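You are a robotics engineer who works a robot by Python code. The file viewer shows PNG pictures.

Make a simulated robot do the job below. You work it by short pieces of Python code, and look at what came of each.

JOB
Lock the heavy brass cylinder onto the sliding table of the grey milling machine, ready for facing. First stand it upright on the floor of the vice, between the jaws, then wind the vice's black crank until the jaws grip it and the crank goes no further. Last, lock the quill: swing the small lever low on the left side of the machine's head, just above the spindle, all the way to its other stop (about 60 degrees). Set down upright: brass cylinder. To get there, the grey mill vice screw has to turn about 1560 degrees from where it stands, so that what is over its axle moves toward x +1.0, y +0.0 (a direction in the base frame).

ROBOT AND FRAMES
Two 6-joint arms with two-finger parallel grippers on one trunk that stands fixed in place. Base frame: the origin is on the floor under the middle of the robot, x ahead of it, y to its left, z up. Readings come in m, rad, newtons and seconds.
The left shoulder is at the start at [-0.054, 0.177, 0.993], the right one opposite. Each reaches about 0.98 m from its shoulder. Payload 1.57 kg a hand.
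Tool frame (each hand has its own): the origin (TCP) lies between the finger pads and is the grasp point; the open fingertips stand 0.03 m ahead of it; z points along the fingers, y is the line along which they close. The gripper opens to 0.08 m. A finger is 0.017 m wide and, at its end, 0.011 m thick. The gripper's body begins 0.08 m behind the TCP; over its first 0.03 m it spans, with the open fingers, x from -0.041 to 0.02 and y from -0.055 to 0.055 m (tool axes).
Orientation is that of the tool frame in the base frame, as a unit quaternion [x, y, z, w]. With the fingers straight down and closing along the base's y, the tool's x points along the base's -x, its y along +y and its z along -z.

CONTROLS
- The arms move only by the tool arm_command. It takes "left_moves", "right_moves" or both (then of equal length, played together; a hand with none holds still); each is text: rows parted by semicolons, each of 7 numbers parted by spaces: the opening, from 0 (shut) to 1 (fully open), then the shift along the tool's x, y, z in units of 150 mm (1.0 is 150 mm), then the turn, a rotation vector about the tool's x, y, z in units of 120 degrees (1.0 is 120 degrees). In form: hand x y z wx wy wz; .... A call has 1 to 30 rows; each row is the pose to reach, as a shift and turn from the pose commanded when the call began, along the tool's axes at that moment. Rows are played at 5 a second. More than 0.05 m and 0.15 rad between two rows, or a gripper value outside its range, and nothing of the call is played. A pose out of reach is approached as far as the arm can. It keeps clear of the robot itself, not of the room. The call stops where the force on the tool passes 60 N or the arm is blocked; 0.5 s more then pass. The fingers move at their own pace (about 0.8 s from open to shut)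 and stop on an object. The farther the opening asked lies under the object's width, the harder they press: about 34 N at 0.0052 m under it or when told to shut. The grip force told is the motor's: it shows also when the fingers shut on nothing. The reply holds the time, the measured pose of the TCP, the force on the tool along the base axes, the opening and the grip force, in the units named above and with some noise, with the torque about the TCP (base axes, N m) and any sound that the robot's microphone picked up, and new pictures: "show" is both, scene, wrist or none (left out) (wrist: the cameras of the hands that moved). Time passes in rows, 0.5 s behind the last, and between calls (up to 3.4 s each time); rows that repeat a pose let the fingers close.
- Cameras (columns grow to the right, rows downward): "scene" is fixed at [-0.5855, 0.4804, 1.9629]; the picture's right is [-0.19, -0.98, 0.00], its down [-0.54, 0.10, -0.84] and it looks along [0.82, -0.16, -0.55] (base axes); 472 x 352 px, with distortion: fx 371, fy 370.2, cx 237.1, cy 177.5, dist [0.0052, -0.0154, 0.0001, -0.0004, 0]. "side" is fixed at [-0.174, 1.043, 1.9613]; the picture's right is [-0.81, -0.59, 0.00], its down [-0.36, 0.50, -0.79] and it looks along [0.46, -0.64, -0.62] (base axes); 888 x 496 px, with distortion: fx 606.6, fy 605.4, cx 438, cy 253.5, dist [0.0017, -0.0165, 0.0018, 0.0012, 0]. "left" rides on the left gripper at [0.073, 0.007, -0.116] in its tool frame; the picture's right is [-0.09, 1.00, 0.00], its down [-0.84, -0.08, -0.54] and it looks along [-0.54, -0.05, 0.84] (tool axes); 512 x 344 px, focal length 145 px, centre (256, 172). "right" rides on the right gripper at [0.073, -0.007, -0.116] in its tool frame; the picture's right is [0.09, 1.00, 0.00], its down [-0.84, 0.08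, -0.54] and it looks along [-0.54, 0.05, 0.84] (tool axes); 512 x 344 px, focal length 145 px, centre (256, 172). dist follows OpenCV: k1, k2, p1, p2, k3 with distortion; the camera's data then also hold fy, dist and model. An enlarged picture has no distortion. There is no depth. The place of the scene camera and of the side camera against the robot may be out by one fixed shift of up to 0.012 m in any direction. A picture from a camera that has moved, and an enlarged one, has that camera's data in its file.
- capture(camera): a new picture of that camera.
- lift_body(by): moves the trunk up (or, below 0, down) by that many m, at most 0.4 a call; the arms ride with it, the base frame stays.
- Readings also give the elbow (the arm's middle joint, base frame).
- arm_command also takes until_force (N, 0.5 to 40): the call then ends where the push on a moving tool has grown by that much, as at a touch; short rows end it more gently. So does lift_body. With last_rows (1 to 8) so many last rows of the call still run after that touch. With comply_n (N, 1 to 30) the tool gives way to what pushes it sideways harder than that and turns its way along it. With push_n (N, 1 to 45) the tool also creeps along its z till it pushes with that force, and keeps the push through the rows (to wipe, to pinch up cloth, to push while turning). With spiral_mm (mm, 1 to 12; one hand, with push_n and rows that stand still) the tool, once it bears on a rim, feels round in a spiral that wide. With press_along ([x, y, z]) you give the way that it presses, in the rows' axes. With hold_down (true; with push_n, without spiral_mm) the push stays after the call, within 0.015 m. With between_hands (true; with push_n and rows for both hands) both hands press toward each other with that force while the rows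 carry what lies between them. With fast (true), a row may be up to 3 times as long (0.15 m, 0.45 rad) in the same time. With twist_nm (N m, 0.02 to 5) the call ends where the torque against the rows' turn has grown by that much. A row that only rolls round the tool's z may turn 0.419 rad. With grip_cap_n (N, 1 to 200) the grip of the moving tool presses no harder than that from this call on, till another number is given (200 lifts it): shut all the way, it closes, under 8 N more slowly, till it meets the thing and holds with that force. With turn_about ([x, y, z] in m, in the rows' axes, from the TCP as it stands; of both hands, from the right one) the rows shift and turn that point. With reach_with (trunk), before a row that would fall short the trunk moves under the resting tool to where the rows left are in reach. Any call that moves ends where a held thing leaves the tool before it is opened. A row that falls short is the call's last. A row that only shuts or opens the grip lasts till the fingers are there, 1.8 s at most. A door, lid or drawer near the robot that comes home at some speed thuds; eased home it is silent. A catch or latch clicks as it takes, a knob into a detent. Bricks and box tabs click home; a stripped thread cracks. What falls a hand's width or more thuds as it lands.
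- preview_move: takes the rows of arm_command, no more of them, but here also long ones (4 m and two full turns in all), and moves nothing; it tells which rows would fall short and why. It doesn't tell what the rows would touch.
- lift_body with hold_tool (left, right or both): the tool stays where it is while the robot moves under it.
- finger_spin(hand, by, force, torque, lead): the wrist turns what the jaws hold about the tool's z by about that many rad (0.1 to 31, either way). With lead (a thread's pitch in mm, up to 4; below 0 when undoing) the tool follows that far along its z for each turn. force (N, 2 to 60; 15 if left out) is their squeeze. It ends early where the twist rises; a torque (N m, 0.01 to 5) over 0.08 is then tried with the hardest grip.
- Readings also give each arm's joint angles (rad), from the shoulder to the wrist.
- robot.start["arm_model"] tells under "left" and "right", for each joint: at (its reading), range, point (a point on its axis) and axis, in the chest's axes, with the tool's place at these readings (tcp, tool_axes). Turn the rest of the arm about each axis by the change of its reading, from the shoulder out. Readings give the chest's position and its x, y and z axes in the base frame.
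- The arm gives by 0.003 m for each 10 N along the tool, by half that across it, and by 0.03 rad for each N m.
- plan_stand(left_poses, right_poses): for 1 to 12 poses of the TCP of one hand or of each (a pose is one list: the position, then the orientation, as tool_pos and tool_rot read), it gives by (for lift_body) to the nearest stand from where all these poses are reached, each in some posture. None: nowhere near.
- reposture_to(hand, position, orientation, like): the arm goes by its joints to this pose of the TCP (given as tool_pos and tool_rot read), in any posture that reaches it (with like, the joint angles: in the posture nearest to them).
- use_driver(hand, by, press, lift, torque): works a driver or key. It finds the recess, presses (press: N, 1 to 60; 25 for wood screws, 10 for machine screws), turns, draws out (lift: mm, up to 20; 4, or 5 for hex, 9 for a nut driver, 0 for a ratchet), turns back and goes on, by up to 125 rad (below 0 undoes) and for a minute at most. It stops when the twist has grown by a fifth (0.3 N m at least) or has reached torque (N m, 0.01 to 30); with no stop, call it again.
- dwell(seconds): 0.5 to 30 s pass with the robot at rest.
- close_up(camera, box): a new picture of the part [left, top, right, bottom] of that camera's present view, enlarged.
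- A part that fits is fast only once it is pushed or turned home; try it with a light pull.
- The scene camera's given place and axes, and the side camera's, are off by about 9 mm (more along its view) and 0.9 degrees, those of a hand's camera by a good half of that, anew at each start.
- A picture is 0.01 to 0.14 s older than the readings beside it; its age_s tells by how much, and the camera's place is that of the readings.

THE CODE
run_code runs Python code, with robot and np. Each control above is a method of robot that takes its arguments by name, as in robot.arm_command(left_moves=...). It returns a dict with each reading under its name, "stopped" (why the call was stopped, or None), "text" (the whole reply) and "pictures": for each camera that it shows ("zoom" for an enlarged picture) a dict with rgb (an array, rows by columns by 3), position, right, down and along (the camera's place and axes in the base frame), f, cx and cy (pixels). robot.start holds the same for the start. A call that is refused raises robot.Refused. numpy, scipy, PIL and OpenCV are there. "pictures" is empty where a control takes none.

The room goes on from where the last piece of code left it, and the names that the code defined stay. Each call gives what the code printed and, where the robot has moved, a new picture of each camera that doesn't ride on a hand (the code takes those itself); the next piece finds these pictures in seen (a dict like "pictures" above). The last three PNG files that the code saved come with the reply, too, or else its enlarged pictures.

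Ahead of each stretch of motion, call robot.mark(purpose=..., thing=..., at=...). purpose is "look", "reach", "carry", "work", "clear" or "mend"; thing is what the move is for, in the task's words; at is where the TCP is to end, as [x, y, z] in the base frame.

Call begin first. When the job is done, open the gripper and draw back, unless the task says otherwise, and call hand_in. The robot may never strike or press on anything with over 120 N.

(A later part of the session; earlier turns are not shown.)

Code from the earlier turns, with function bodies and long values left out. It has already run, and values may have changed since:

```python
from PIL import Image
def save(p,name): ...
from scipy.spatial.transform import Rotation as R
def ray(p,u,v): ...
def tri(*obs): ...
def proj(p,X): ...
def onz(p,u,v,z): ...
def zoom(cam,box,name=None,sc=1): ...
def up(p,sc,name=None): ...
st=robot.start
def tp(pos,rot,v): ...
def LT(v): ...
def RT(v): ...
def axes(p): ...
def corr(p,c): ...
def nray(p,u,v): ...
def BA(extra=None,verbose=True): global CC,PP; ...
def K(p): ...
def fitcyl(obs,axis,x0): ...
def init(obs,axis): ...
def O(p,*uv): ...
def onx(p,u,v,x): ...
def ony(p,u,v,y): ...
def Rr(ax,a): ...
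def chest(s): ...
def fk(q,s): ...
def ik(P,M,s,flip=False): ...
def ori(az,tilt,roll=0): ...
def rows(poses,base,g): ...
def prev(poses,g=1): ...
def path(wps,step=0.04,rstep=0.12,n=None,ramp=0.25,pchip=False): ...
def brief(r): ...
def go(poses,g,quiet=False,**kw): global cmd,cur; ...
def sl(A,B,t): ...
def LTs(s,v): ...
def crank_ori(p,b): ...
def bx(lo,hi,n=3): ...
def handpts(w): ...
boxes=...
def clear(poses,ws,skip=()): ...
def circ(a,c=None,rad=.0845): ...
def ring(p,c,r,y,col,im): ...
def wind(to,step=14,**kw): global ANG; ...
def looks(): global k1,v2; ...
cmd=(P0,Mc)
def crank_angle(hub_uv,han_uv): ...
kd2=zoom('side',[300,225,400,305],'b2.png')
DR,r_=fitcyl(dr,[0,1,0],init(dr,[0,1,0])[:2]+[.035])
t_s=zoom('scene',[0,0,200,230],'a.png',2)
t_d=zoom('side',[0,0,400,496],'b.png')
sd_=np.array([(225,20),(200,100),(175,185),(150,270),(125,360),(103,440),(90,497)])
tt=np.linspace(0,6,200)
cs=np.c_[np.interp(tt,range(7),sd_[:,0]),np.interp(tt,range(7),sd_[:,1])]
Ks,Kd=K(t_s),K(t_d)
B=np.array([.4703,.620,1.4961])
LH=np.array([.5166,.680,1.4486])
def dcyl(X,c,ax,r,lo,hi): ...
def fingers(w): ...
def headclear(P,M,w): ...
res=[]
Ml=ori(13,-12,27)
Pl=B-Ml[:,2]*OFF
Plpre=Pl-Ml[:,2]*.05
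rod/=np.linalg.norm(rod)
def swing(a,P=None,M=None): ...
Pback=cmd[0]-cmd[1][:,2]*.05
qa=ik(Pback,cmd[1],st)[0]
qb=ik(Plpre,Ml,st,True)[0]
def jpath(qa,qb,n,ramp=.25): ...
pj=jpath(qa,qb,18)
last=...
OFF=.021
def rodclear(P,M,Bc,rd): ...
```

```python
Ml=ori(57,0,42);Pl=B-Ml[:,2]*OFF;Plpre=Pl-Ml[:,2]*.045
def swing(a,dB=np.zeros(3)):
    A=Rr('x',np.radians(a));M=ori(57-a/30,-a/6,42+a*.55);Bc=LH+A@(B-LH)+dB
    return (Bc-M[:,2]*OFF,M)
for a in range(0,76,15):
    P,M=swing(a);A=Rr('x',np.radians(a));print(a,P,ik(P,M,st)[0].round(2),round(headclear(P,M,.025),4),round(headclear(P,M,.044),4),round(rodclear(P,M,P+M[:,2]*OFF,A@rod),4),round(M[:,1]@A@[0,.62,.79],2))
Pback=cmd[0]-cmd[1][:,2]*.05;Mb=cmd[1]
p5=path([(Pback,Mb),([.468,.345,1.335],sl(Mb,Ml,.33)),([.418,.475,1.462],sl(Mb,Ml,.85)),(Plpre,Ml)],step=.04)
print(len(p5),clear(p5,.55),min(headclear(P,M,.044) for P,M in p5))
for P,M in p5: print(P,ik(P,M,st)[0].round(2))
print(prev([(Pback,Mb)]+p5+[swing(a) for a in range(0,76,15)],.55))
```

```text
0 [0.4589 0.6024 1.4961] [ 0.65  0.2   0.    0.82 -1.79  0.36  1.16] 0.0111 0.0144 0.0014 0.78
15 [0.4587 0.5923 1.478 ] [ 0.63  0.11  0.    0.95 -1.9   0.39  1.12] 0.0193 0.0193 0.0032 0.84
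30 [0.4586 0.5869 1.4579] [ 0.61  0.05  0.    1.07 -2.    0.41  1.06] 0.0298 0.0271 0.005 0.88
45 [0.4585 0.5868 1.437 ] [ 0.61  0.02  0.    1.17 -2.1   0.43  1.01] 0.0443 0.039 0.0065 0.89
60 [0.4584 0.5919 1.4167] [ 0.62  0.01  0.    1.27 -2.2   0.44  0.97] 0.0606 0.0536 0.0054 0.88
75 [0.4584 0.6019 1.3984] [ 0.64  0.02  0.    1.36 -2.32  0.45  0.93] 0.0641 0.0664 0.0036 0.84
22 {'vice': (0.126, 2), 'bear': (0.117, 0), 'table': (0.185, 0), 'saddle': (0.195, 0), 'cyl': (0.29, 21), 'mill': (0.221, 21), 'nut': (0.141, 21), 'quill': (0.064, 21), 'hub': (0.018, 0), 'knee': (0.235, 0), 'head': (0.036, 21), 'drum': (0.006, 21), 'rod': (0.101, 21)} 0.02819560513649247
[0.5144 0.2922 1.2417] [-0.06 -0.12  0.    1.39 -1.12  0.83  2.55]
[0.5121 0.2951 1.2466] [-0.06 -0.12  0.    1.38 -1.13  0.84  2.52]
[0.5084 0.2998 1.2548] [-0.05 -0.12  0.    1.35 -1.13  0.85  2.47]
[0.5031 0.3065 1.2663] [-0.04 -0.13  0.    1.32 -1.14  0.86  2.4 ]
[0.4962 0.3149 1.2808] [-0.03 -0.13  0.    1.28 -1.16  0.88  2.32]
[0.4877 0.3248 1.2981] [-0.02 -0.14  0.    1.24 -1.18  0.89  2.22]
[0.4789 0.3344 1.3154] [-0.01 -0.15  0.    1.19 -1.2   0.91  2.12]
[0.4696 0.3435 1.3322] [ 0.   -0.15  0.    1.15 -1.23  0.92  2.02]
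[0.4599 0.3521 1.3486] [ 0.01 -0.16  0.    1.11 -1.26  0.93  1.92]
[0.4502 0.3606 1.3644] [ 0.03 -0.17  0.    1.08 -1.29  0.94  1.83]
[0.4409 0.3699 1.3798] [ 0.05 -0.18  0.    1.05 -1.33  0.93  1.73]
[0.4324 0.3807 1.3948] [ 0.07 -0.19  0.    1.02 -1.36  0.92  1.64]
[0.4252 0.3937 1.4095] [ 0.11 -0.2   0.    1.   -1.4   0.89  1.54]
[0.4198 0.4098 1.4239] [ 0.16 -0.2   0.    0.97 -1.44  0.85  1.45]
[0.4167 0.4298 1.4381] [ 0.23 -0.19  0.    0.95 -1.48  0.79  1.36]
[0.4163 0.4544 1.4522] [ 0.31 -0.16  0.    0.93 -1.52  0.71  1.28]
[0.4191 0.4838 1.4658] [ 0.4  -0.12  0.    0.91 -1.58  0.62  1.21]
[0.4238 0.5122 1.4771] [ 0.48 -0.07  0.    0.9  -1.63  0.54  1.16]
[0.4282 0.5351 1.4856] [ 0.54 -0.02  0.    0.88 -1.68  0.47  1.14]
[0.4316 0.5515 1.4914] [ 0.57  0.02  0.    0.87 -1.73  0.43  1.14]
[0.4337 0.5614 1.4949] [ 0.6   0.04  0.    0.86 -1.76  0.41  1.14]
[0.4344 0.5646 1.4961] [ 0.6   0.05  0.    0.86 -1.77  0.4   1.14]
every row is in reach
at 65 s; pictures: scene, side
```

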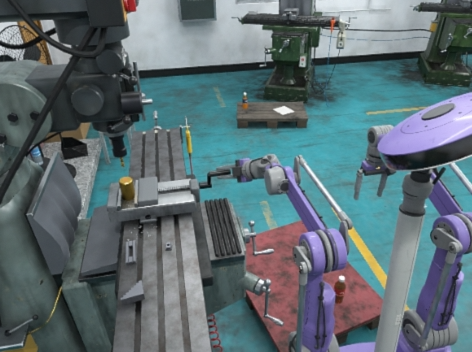

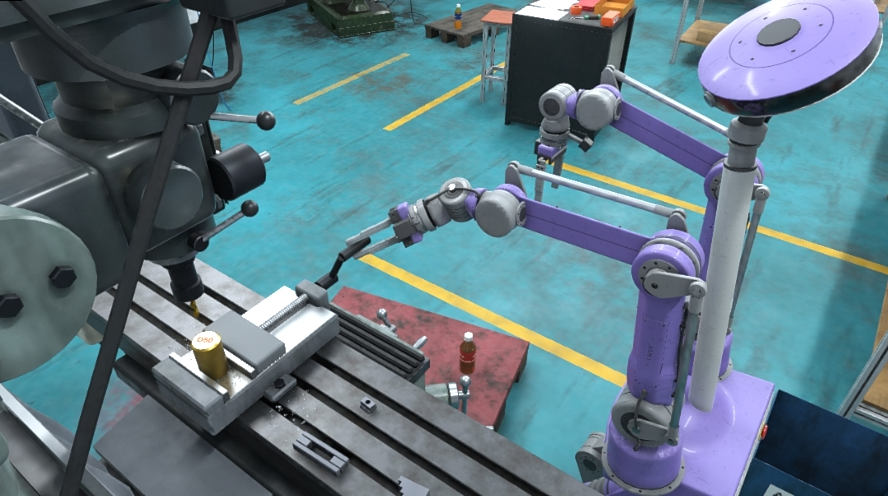

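```python
robot.mark(purpose='clear',thing="vice's black crank",at=Pback.tolist())
r=go([cmd]+path([cmd,(Pback,Mb)],n=3,ramp=.3),.55,quiet=True);print(r['stopped'],r['left_width'],r['left_contact_force'])
cmd=(np.array(r['left_tool_pos'])-[0,.0003,.001],R.from_quat(r['left_tool_rot']).as_matrix());Mb=cmd[1]
if not r['stopped']:
    p5=path([cmd,([.468,.36,1.345],sl(Mb,Ml,.37)),([.42,.485,1.462],sl(Mb,Ml,.82)),(Plpre,Ml)],step=.04)
    print(len(p5),min(headclear(P,M,.044) for P,M in p5),clear(p5,.55)['hub'])
    robot.mark(purpose='reach',thing='quill lock lever',at=Pl.tolist())
    r=go(p5,.55);s10=r
    y_l=zoom('left',[166,80,346,215],'b.png',2);y_l['cam']='left'
    y_d=zoom('side',[170,160,330,260],'a.png');y_d['cam']='side'
    y_s=zoom('scene',[95,80,175,140],'c.png',2);y_s['cam']='scene'
    print(proj(K(y_l),B),proj(K(y_l),LH))
```

```text
meas-cmd [-0.0011 -0.0007 -0.0015] [-0.0034 -0.0212  0.0009]
None 0.0438 [-0.6, 0.7, 0.0]
22 0.0281956051364926 (0.018, 0)
time: 72.1
left_tool_pos: [0.4371, 0.5668, 1.497]
left_tool_rot: [-0.088, 0.703, 0.535, 0.46]
left_contact_force: [0.3, 0.3, 0.5]
left_torque: [-0.01, 0.0, -0.04]
left_width: 0.0438
left_grasp_force: 0.1
left_joint angles: [0.613, 0.065, 0.0, 0.85, -1.768, 0.386, 1.138]
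left_elbow: [0.0122, 0.1892, 1.3303]
left joints allow a turn about the tool's z of: [4.014, -1.745]
trunk travel left (down, up): [-0.276, 0.052]
chest position: [-0.0831, -0.0, 0.9984]
chest axes: [[0.99, 0.0, -0.1413], [0.0, 1.0, -0.0001], [0.1413, 0.0001, 0.99]]
meas-cmd [0.0027 0.0022 0.0009] [-0.0018  0.0048 -0.0097]
[518.5701 336.2612] [397.6704 160.7576]
at 72 s; pictures: scene, side, b.png, a.png, c.png
```

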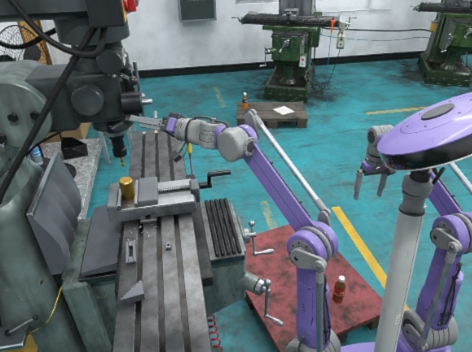

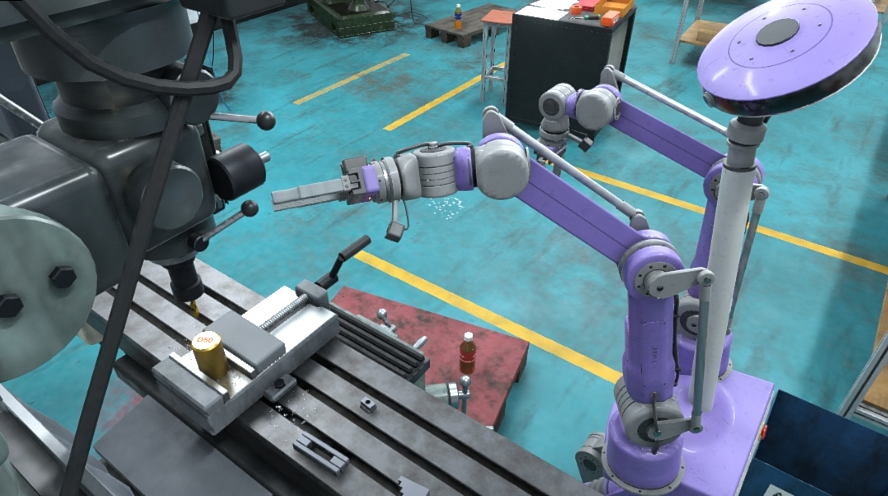

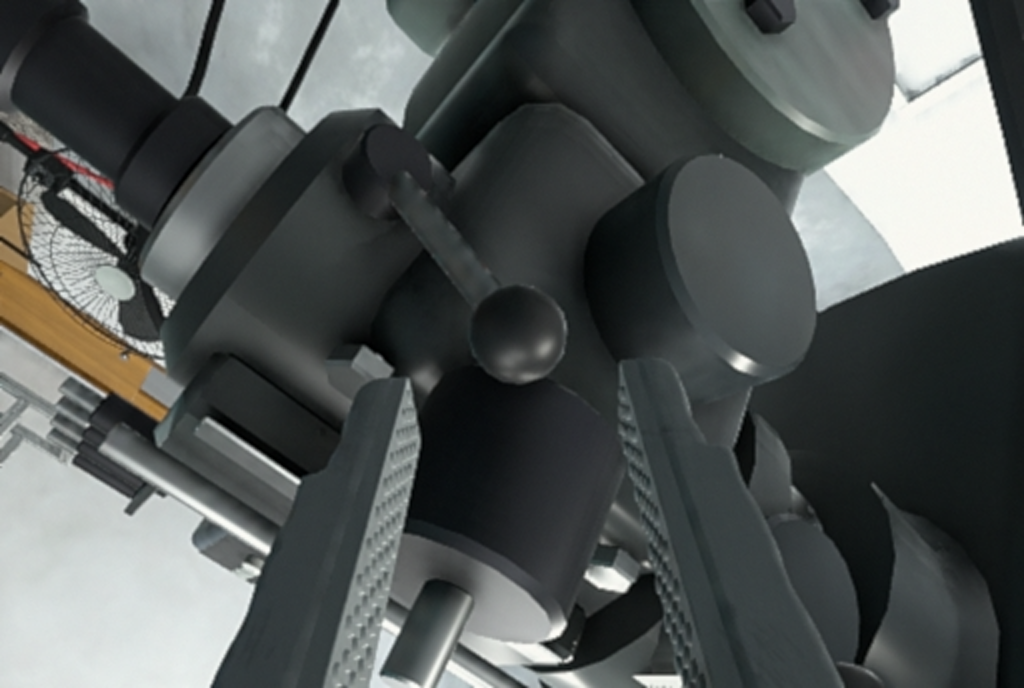

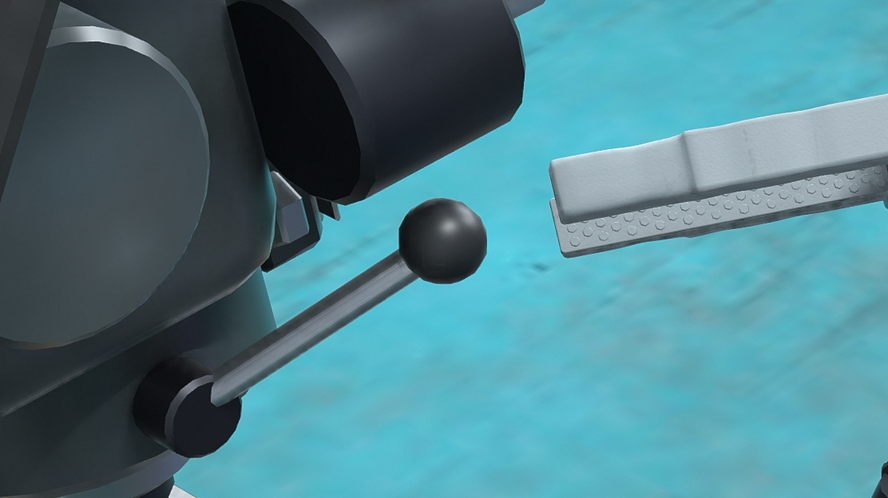

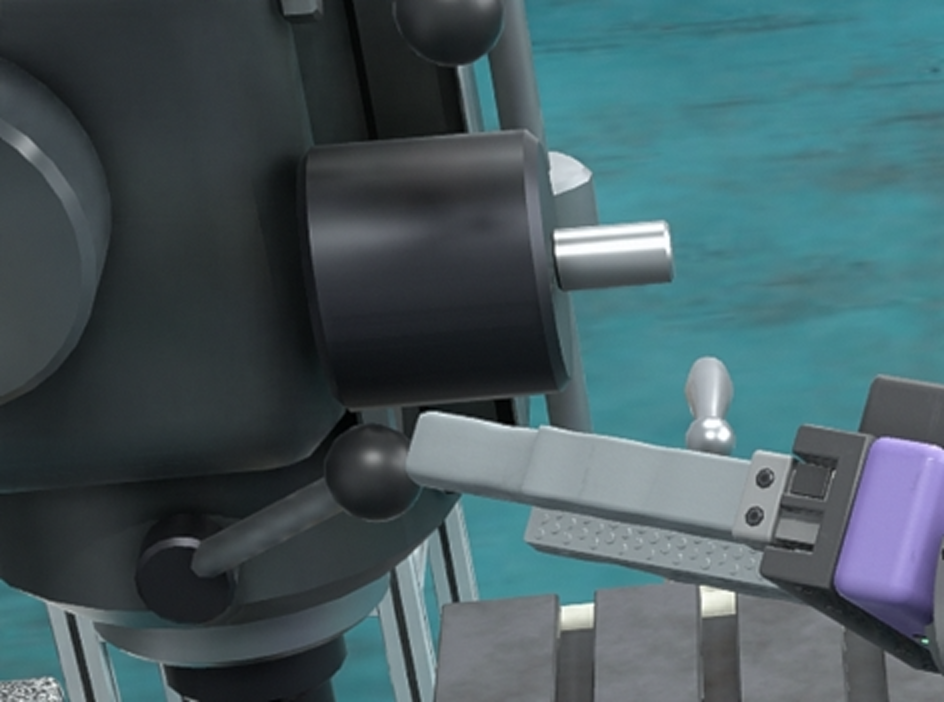

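```python
for v in([.0085,-.022,.03],[-.0085,-.022,.03]): print(proj(K(y_d),LTs(s10,v)),proj(K(y_s),LTs(s10,v)))
print(tri((K(y_l),518,333),(K(y_d),443,241),(K(y_s),374,472)))
cmd=(np.array(s10['left_tool_pos']),R.from_quat(s10['left_tool_rot']).as_matrix())
OFF=.020;Pl=B-Ml[:,2]*OFF
robot.mark(purpose='reach',thing='quill lock lever',at=Pl.tolist())
p=path([cmd,(Pl,Ml)],n=5,ramp=.35)
r=go(p+[p[-1]]*2,[.55]*5+[0,0],grip_cap_n=14);s11=r
y_l=zoom('left',[166,80,346,215],'b.png',2);y_l['cam']='left'
y_d=zoom('side',[170,160,330,260],'a.png');y_d['cam']='side'
```

```text
[564.5748 256.0569] [520.9125 544.8505]
[551.7546 200.6037] [538.7047 482.5028]
(array([0.4704, 0.6201, 1.4959]), [0.0006639572241511017, 0.0002292072820606967, 0.00045324722733814423])
time: 75.0
left_tool_pos: [0.4591, 0.6033, 1.4946]
left_tool_rot: [-0.092, 0.7, 0.541, 0.456]
left_contact_force: [-0.2, 0.6, 0.9]
left_mean force: [-0.14, 0.07, 0.43]
left_torque: [0.0, 0.02, 0.06]
left_width: 0.0244
left_grasp_force: 12.4
left_joint angles: [0.644, 0.204, 0.0, 0.817, -1.789, 0.37, 1.157]
left_elbow: [0.0472, 0.2166, 1.3173]
left joints allow a turn about the tool's z of: [4.189, -1.745]
trunk travel left (down, up): [-0.276, 0.052]
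chest position: [-0.0831, -0.0001, 0.9984]
chest axes: [[0.99, 0.0, -0.1413], [0.0, 1.0, 0.0], [0.1413, 0.0, 0.99]]
meas-cmd [-0.0003  0.0001 -0.0015] [0.0055 0.0045 0.0063]
at 75 s; pictures: scene, side, b.png, a.png
```

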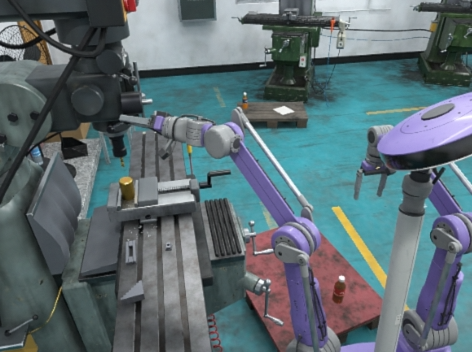

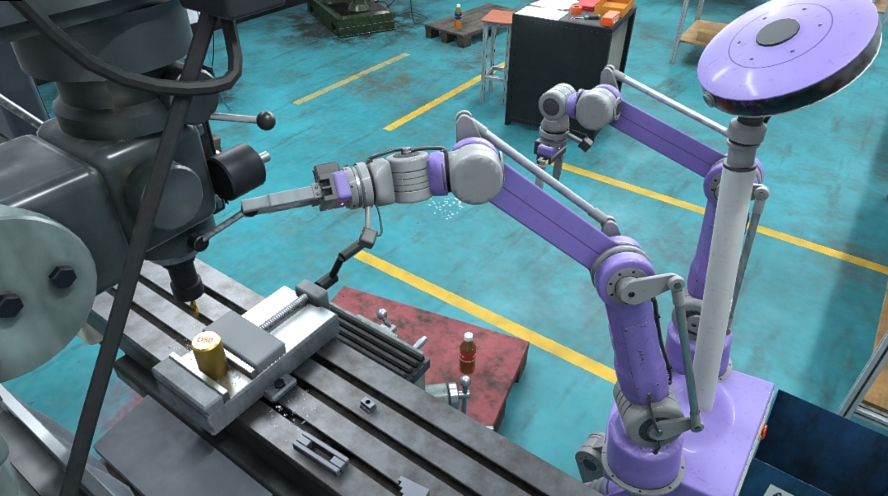

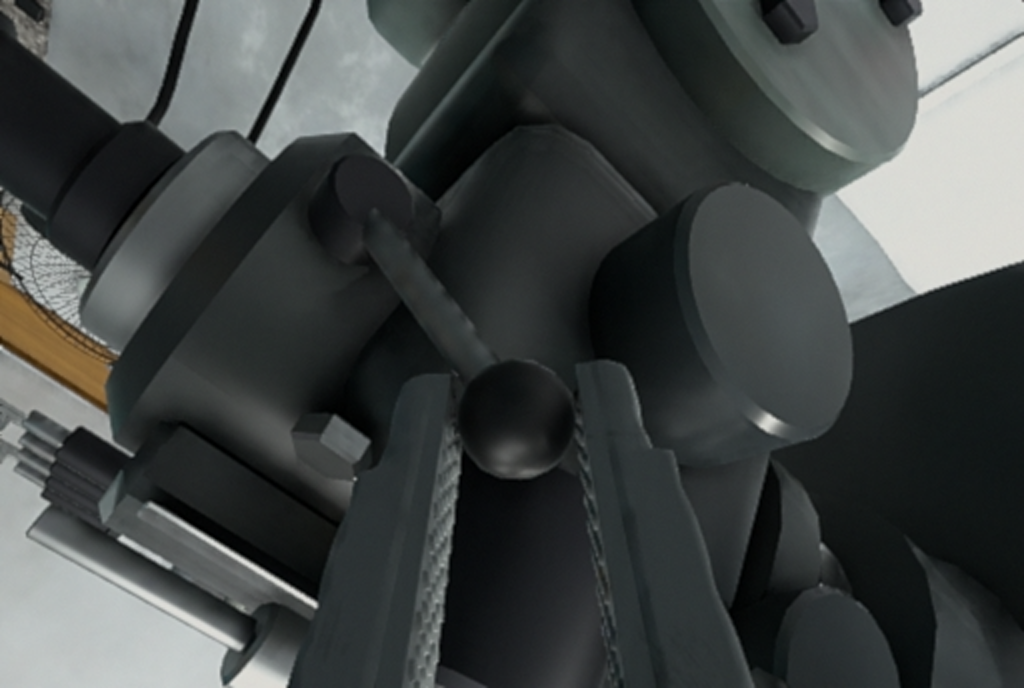

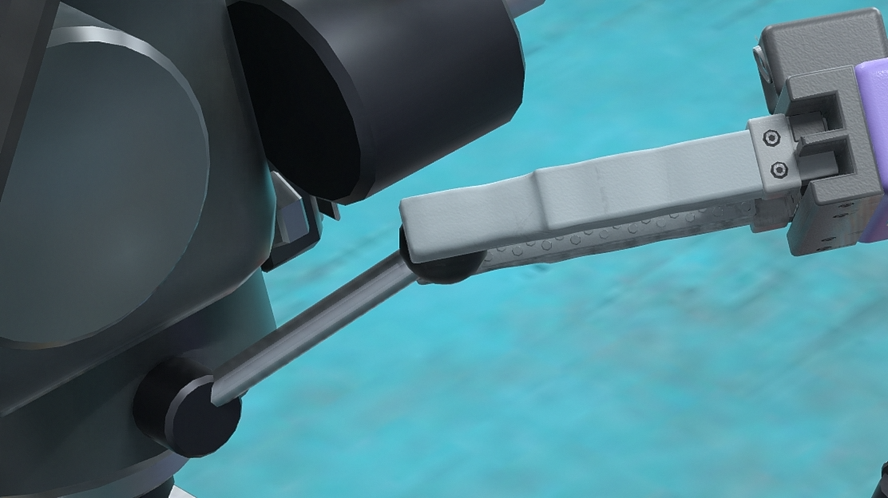

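```python
robot.mark(purpose='work',thing='quill lock lever',at=swing(60)[0].tolist())
r=go([swing(a) for a in 3.6*np.arange(1,21)],0,until_force=18);s12=r
Bn=LTs(r,[0,0,OFF]);d=Bn-LH;print(Bn,np.degrees(np.arctan2(d[2],-d[1])),np.hypot(d[1],d[2]))
y_l=zoom('left',[166,80,346,215],'b.png',2);y_l['cam']='left'
y_d=zoom('side',[170,190,330,290],'a.png');y_d['cam']='side'
y_s=zoom('scene',[95,100,175,160],'c.png',2);y_s['cam']='scene'
```

```text
time: 79.5
left_tool_pos: [0.459, 0.5922, 1.4155]
left_tool_rot: [0.129, 0.615, 0.717, 0.302]
left_contact_force: [-3.1, -1.7, 5.6]
left_torque: [0.26, -0.02, 0.05]
left_width: 0.0244
left_grasp_force: 12.5
left_joint angles: [0.623, 0.017, 0.0, 1.302, -2.257, 0.468, 0.942]
left_elbow: [-0.002, 0.1798, 1.3314]
left joints allow a turn about the tool's z of: [3.84, -2.094]
trunk travel left (down, up): [-0.276, 0.052]
chest position: [-0.0836, -0.0014, 0.9987]
chest axes: [[0.9901, 0.0001, -0.1407], [0.0, 1.0, 0.0008], [0.1407, -0.0008, 0.9901]]
heard: click
stopped in row 20 (left hand): the force on the tool changed by as much as was asked; the commanded pose now lies on the row's line, as far along as the tool got
meas-cmd [0. 0. 0.] [0. 0. 0.]
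[0.4701 0.6083 1.4197] -21.941112174513556 0.07732333034711228
at 80 s; pictures: scene, side, b.png, a.png, c.png
```

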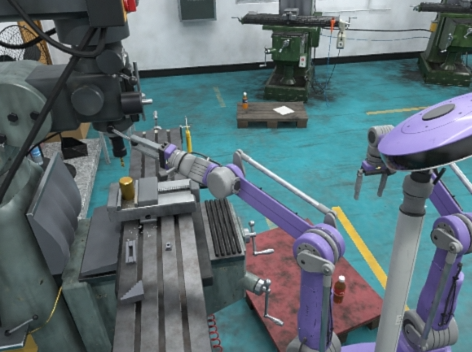

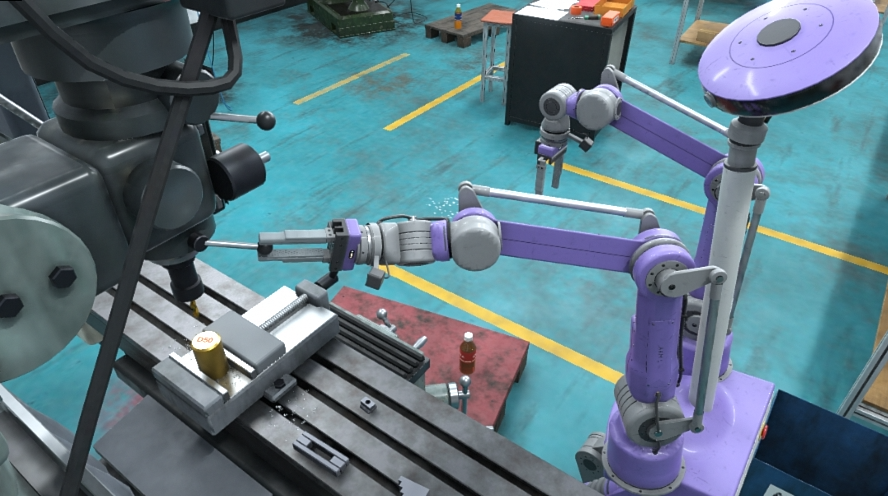

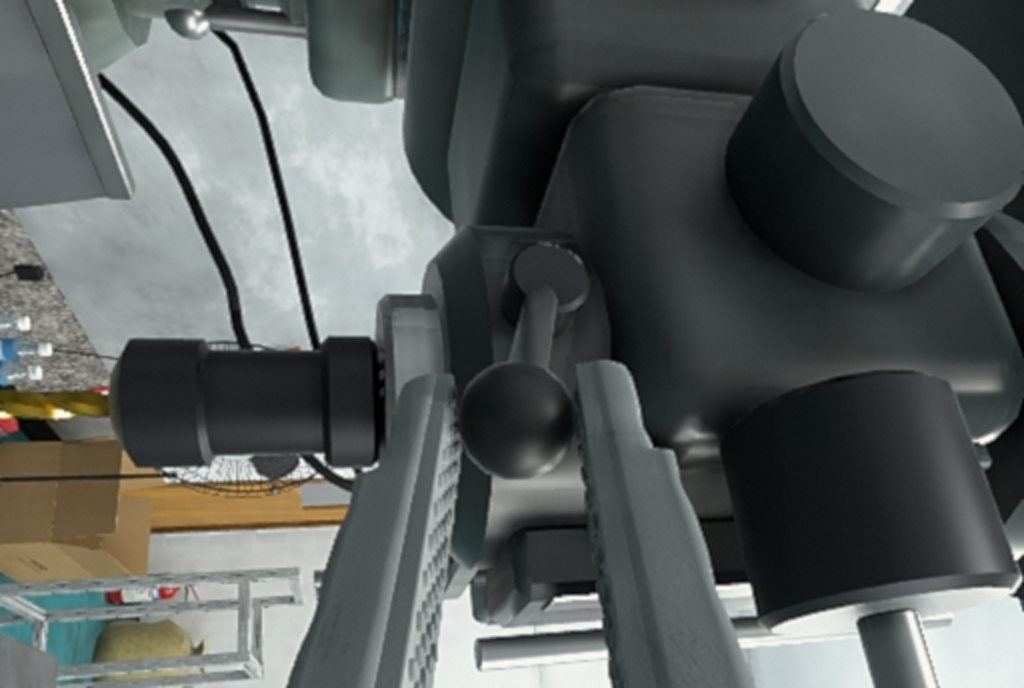

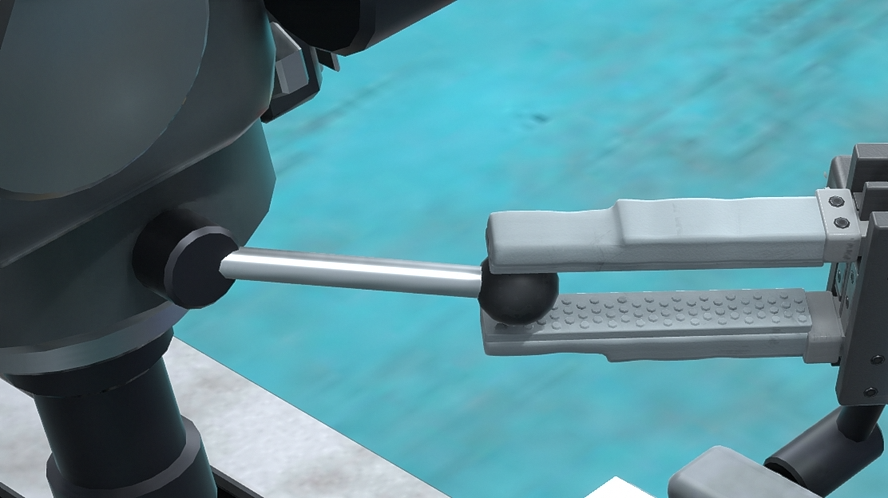

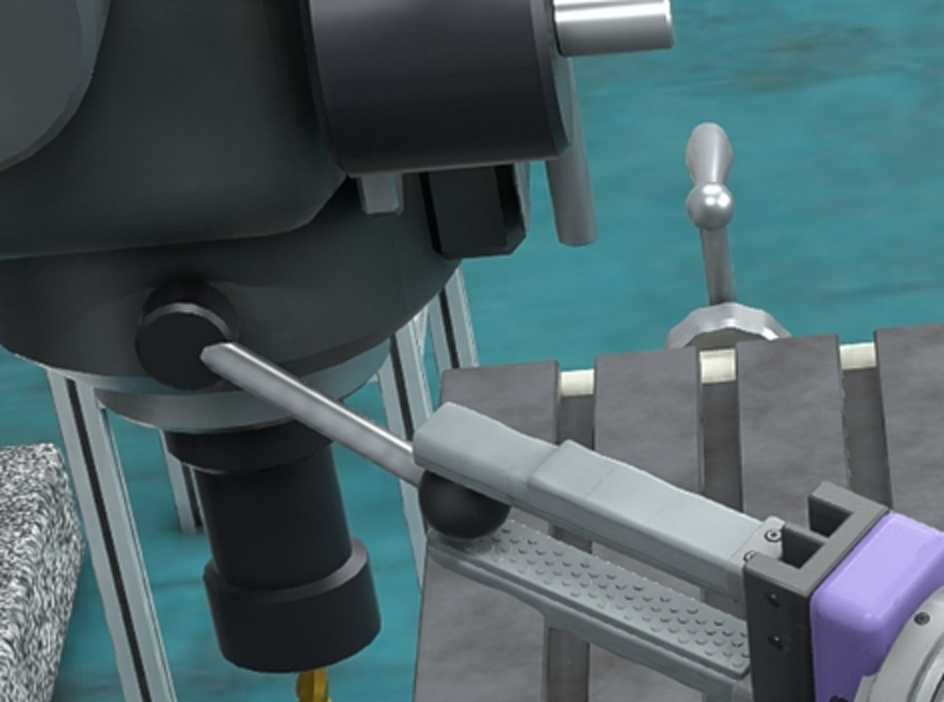

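```python
P0,M0=cmd;Pe=P0-M0[:,2]*.14
p=[cmd]+path([cmd,(Pe,M0)],n=6,ramp=.35)
print(prev(p), headclear(P0,M0,.08))
robot.mark(purpose='clear',thing='quill lock lever',at=Pe.tolist())
r=go(p,[.6,.7,.85,1,1,1,1],grip_cap_n=200)
y_d=zoom('side',[150,190,390,420],'a.png');y_d['cam']='side'
y_s=zoom('scene',[95,100,175,160],'b.png',2);y_s['cam']='scene'
v3=zoom('scene',[100,150,240,230],'c.png',2);v3['cam']='scene'
kd3=zoom('side',[300,225,400,305]);kd3['cam']='side'
```

```text
every row is in reach 0.040763628072116656
time: 82.9
left_tool_pos: [0.3805, 0.48, 1.3856]
left_tool_rot: [0.134, 0.618, 0.716, 0.297]
left_contact_force: [-0.4, -0.5, -0.3]
left_torque: [0.0, 0.01, 0.02]
left_width: 0.0801
left_grasp_force: 0.1
left_joint angles: [0.457, -0.36, 0.0, 1.356, -2.086, 0.597, 0.738]
left_elbow: [-0.1152, 0.1249, 1.3255]
left joints allow a turn about the tool's z of: [3.665, -2.269]
trunk travel left (down, up): [-0.276, 0.052]
chest position: [-0.0831, -0.0, 0.9979]
chest axes: [[0.99, 0.0, -0.1412], [0.0, 1.0, 0.0], [0.1412, 0.0, 0.99]]
meas-cmd [-0.0006  0.0003 -0.0004] [-0.0012  0.0154  0.0012]
at 83 s; pictures: scene, side, a.png, b.png, c.png
```

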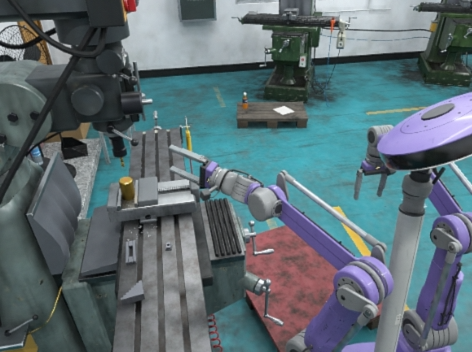

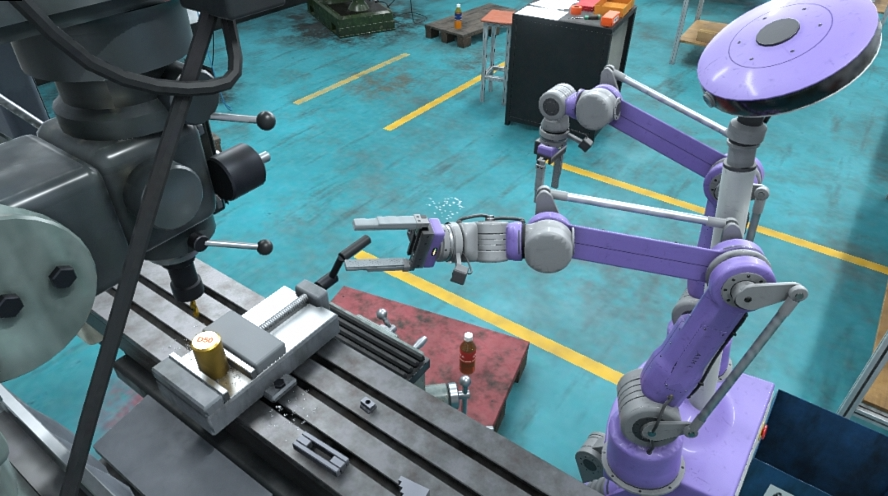

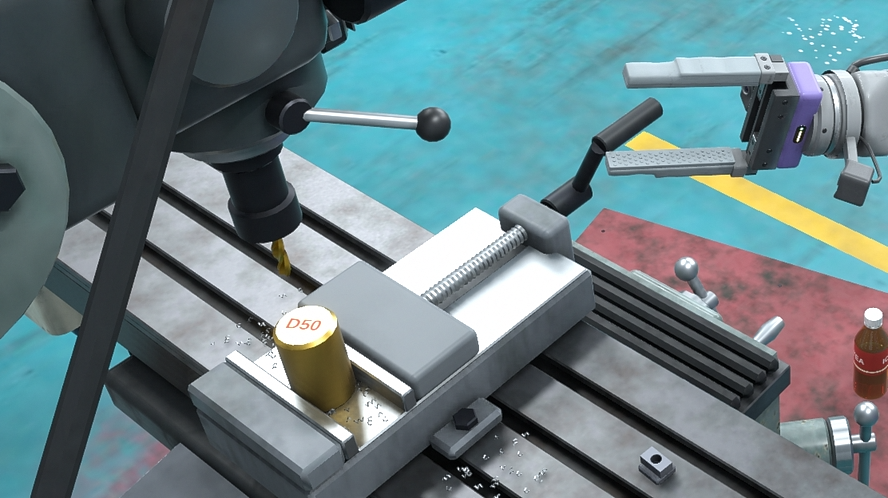

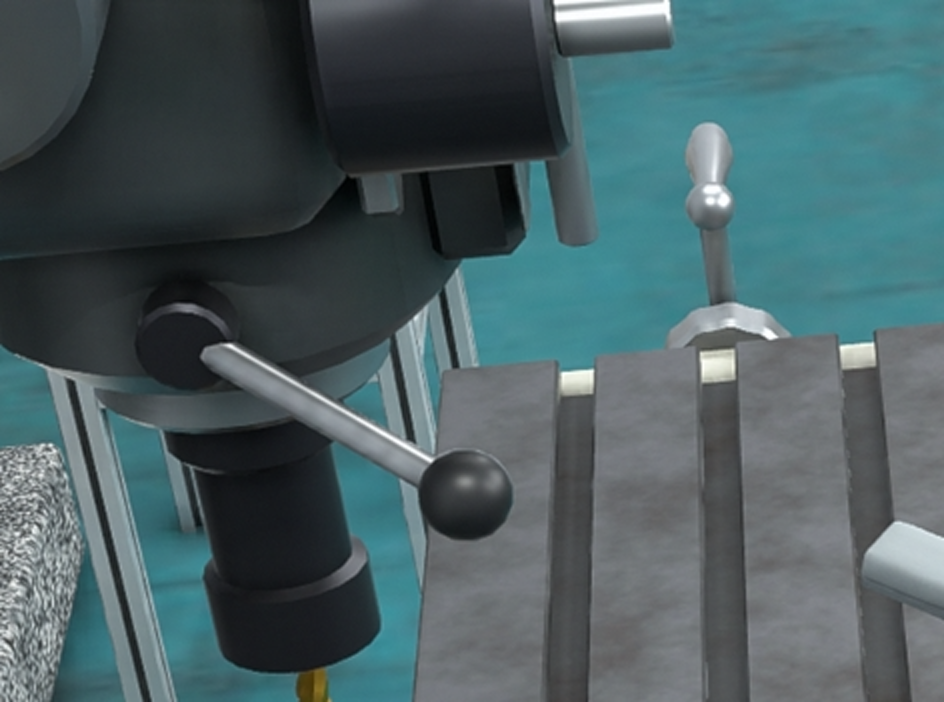

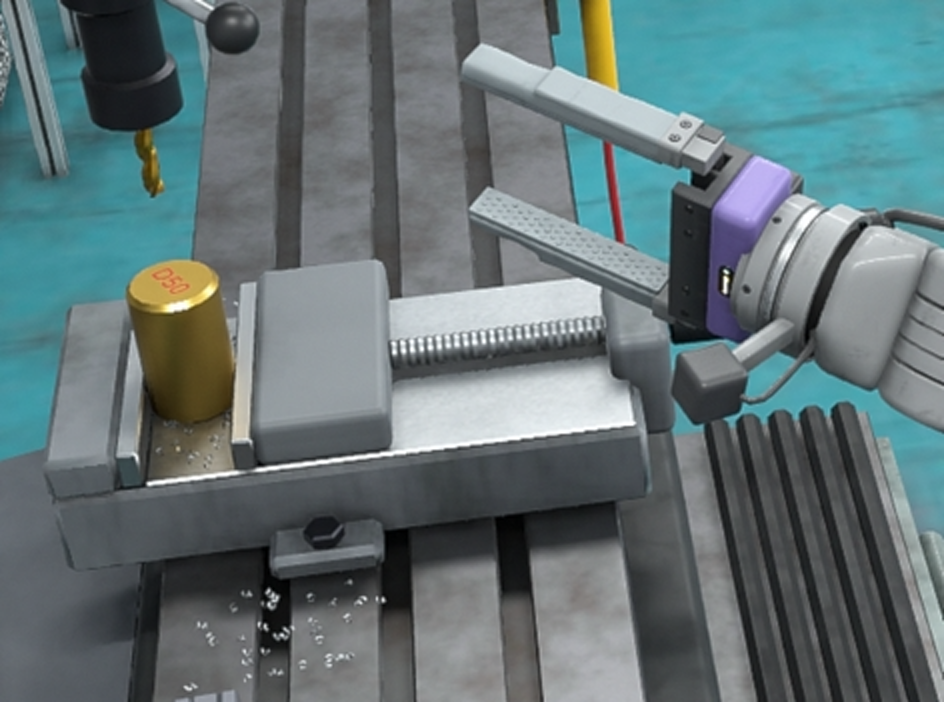

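```python
Bn,e=tri((K(y_s),466,494),(K(y_d),433,124));d=Bn-LH;d0_=B-LH
print('lever swung',np.degrees(np.arctan2(d0_[2],-d0_[1])-np.arctan2(d[2],-d[1])),e)
print('cyl top',tri((K(v3),171,280),(K(y_d),303,325)))
a=np.asarray(kd2['rgb']).astype(np.uint8);b=np.asarray(kd3['rgb']).astype(np.uint8)
Image.fromarray(np.hstack([a[40:440,180:620],b[40:440,180:620]])).save('a.png')
```

```text
lever swung 59.92507120077179 [3.240296144837177e-06, 3.240296144777189e-06]
cyl top (array([0.5978, 0.6817, 1.2059]), [0.00031294958051154305, 0.0003129495805115557])
at 83 s; pictures: a.png
```

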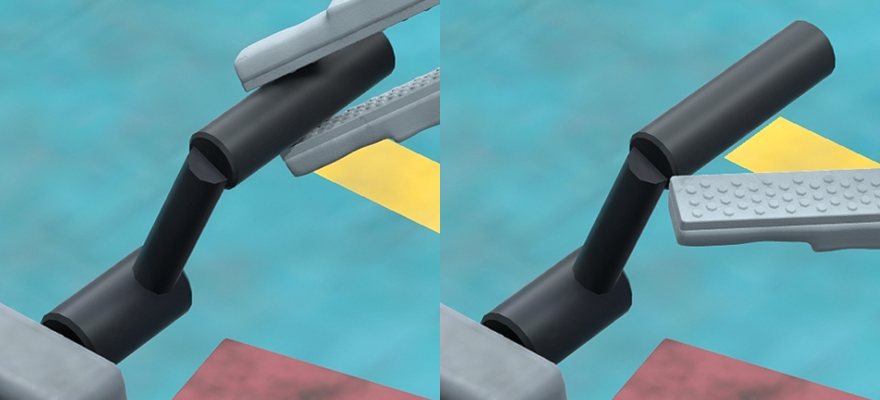

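Request:
hand_in()

```text
Handed in.
```

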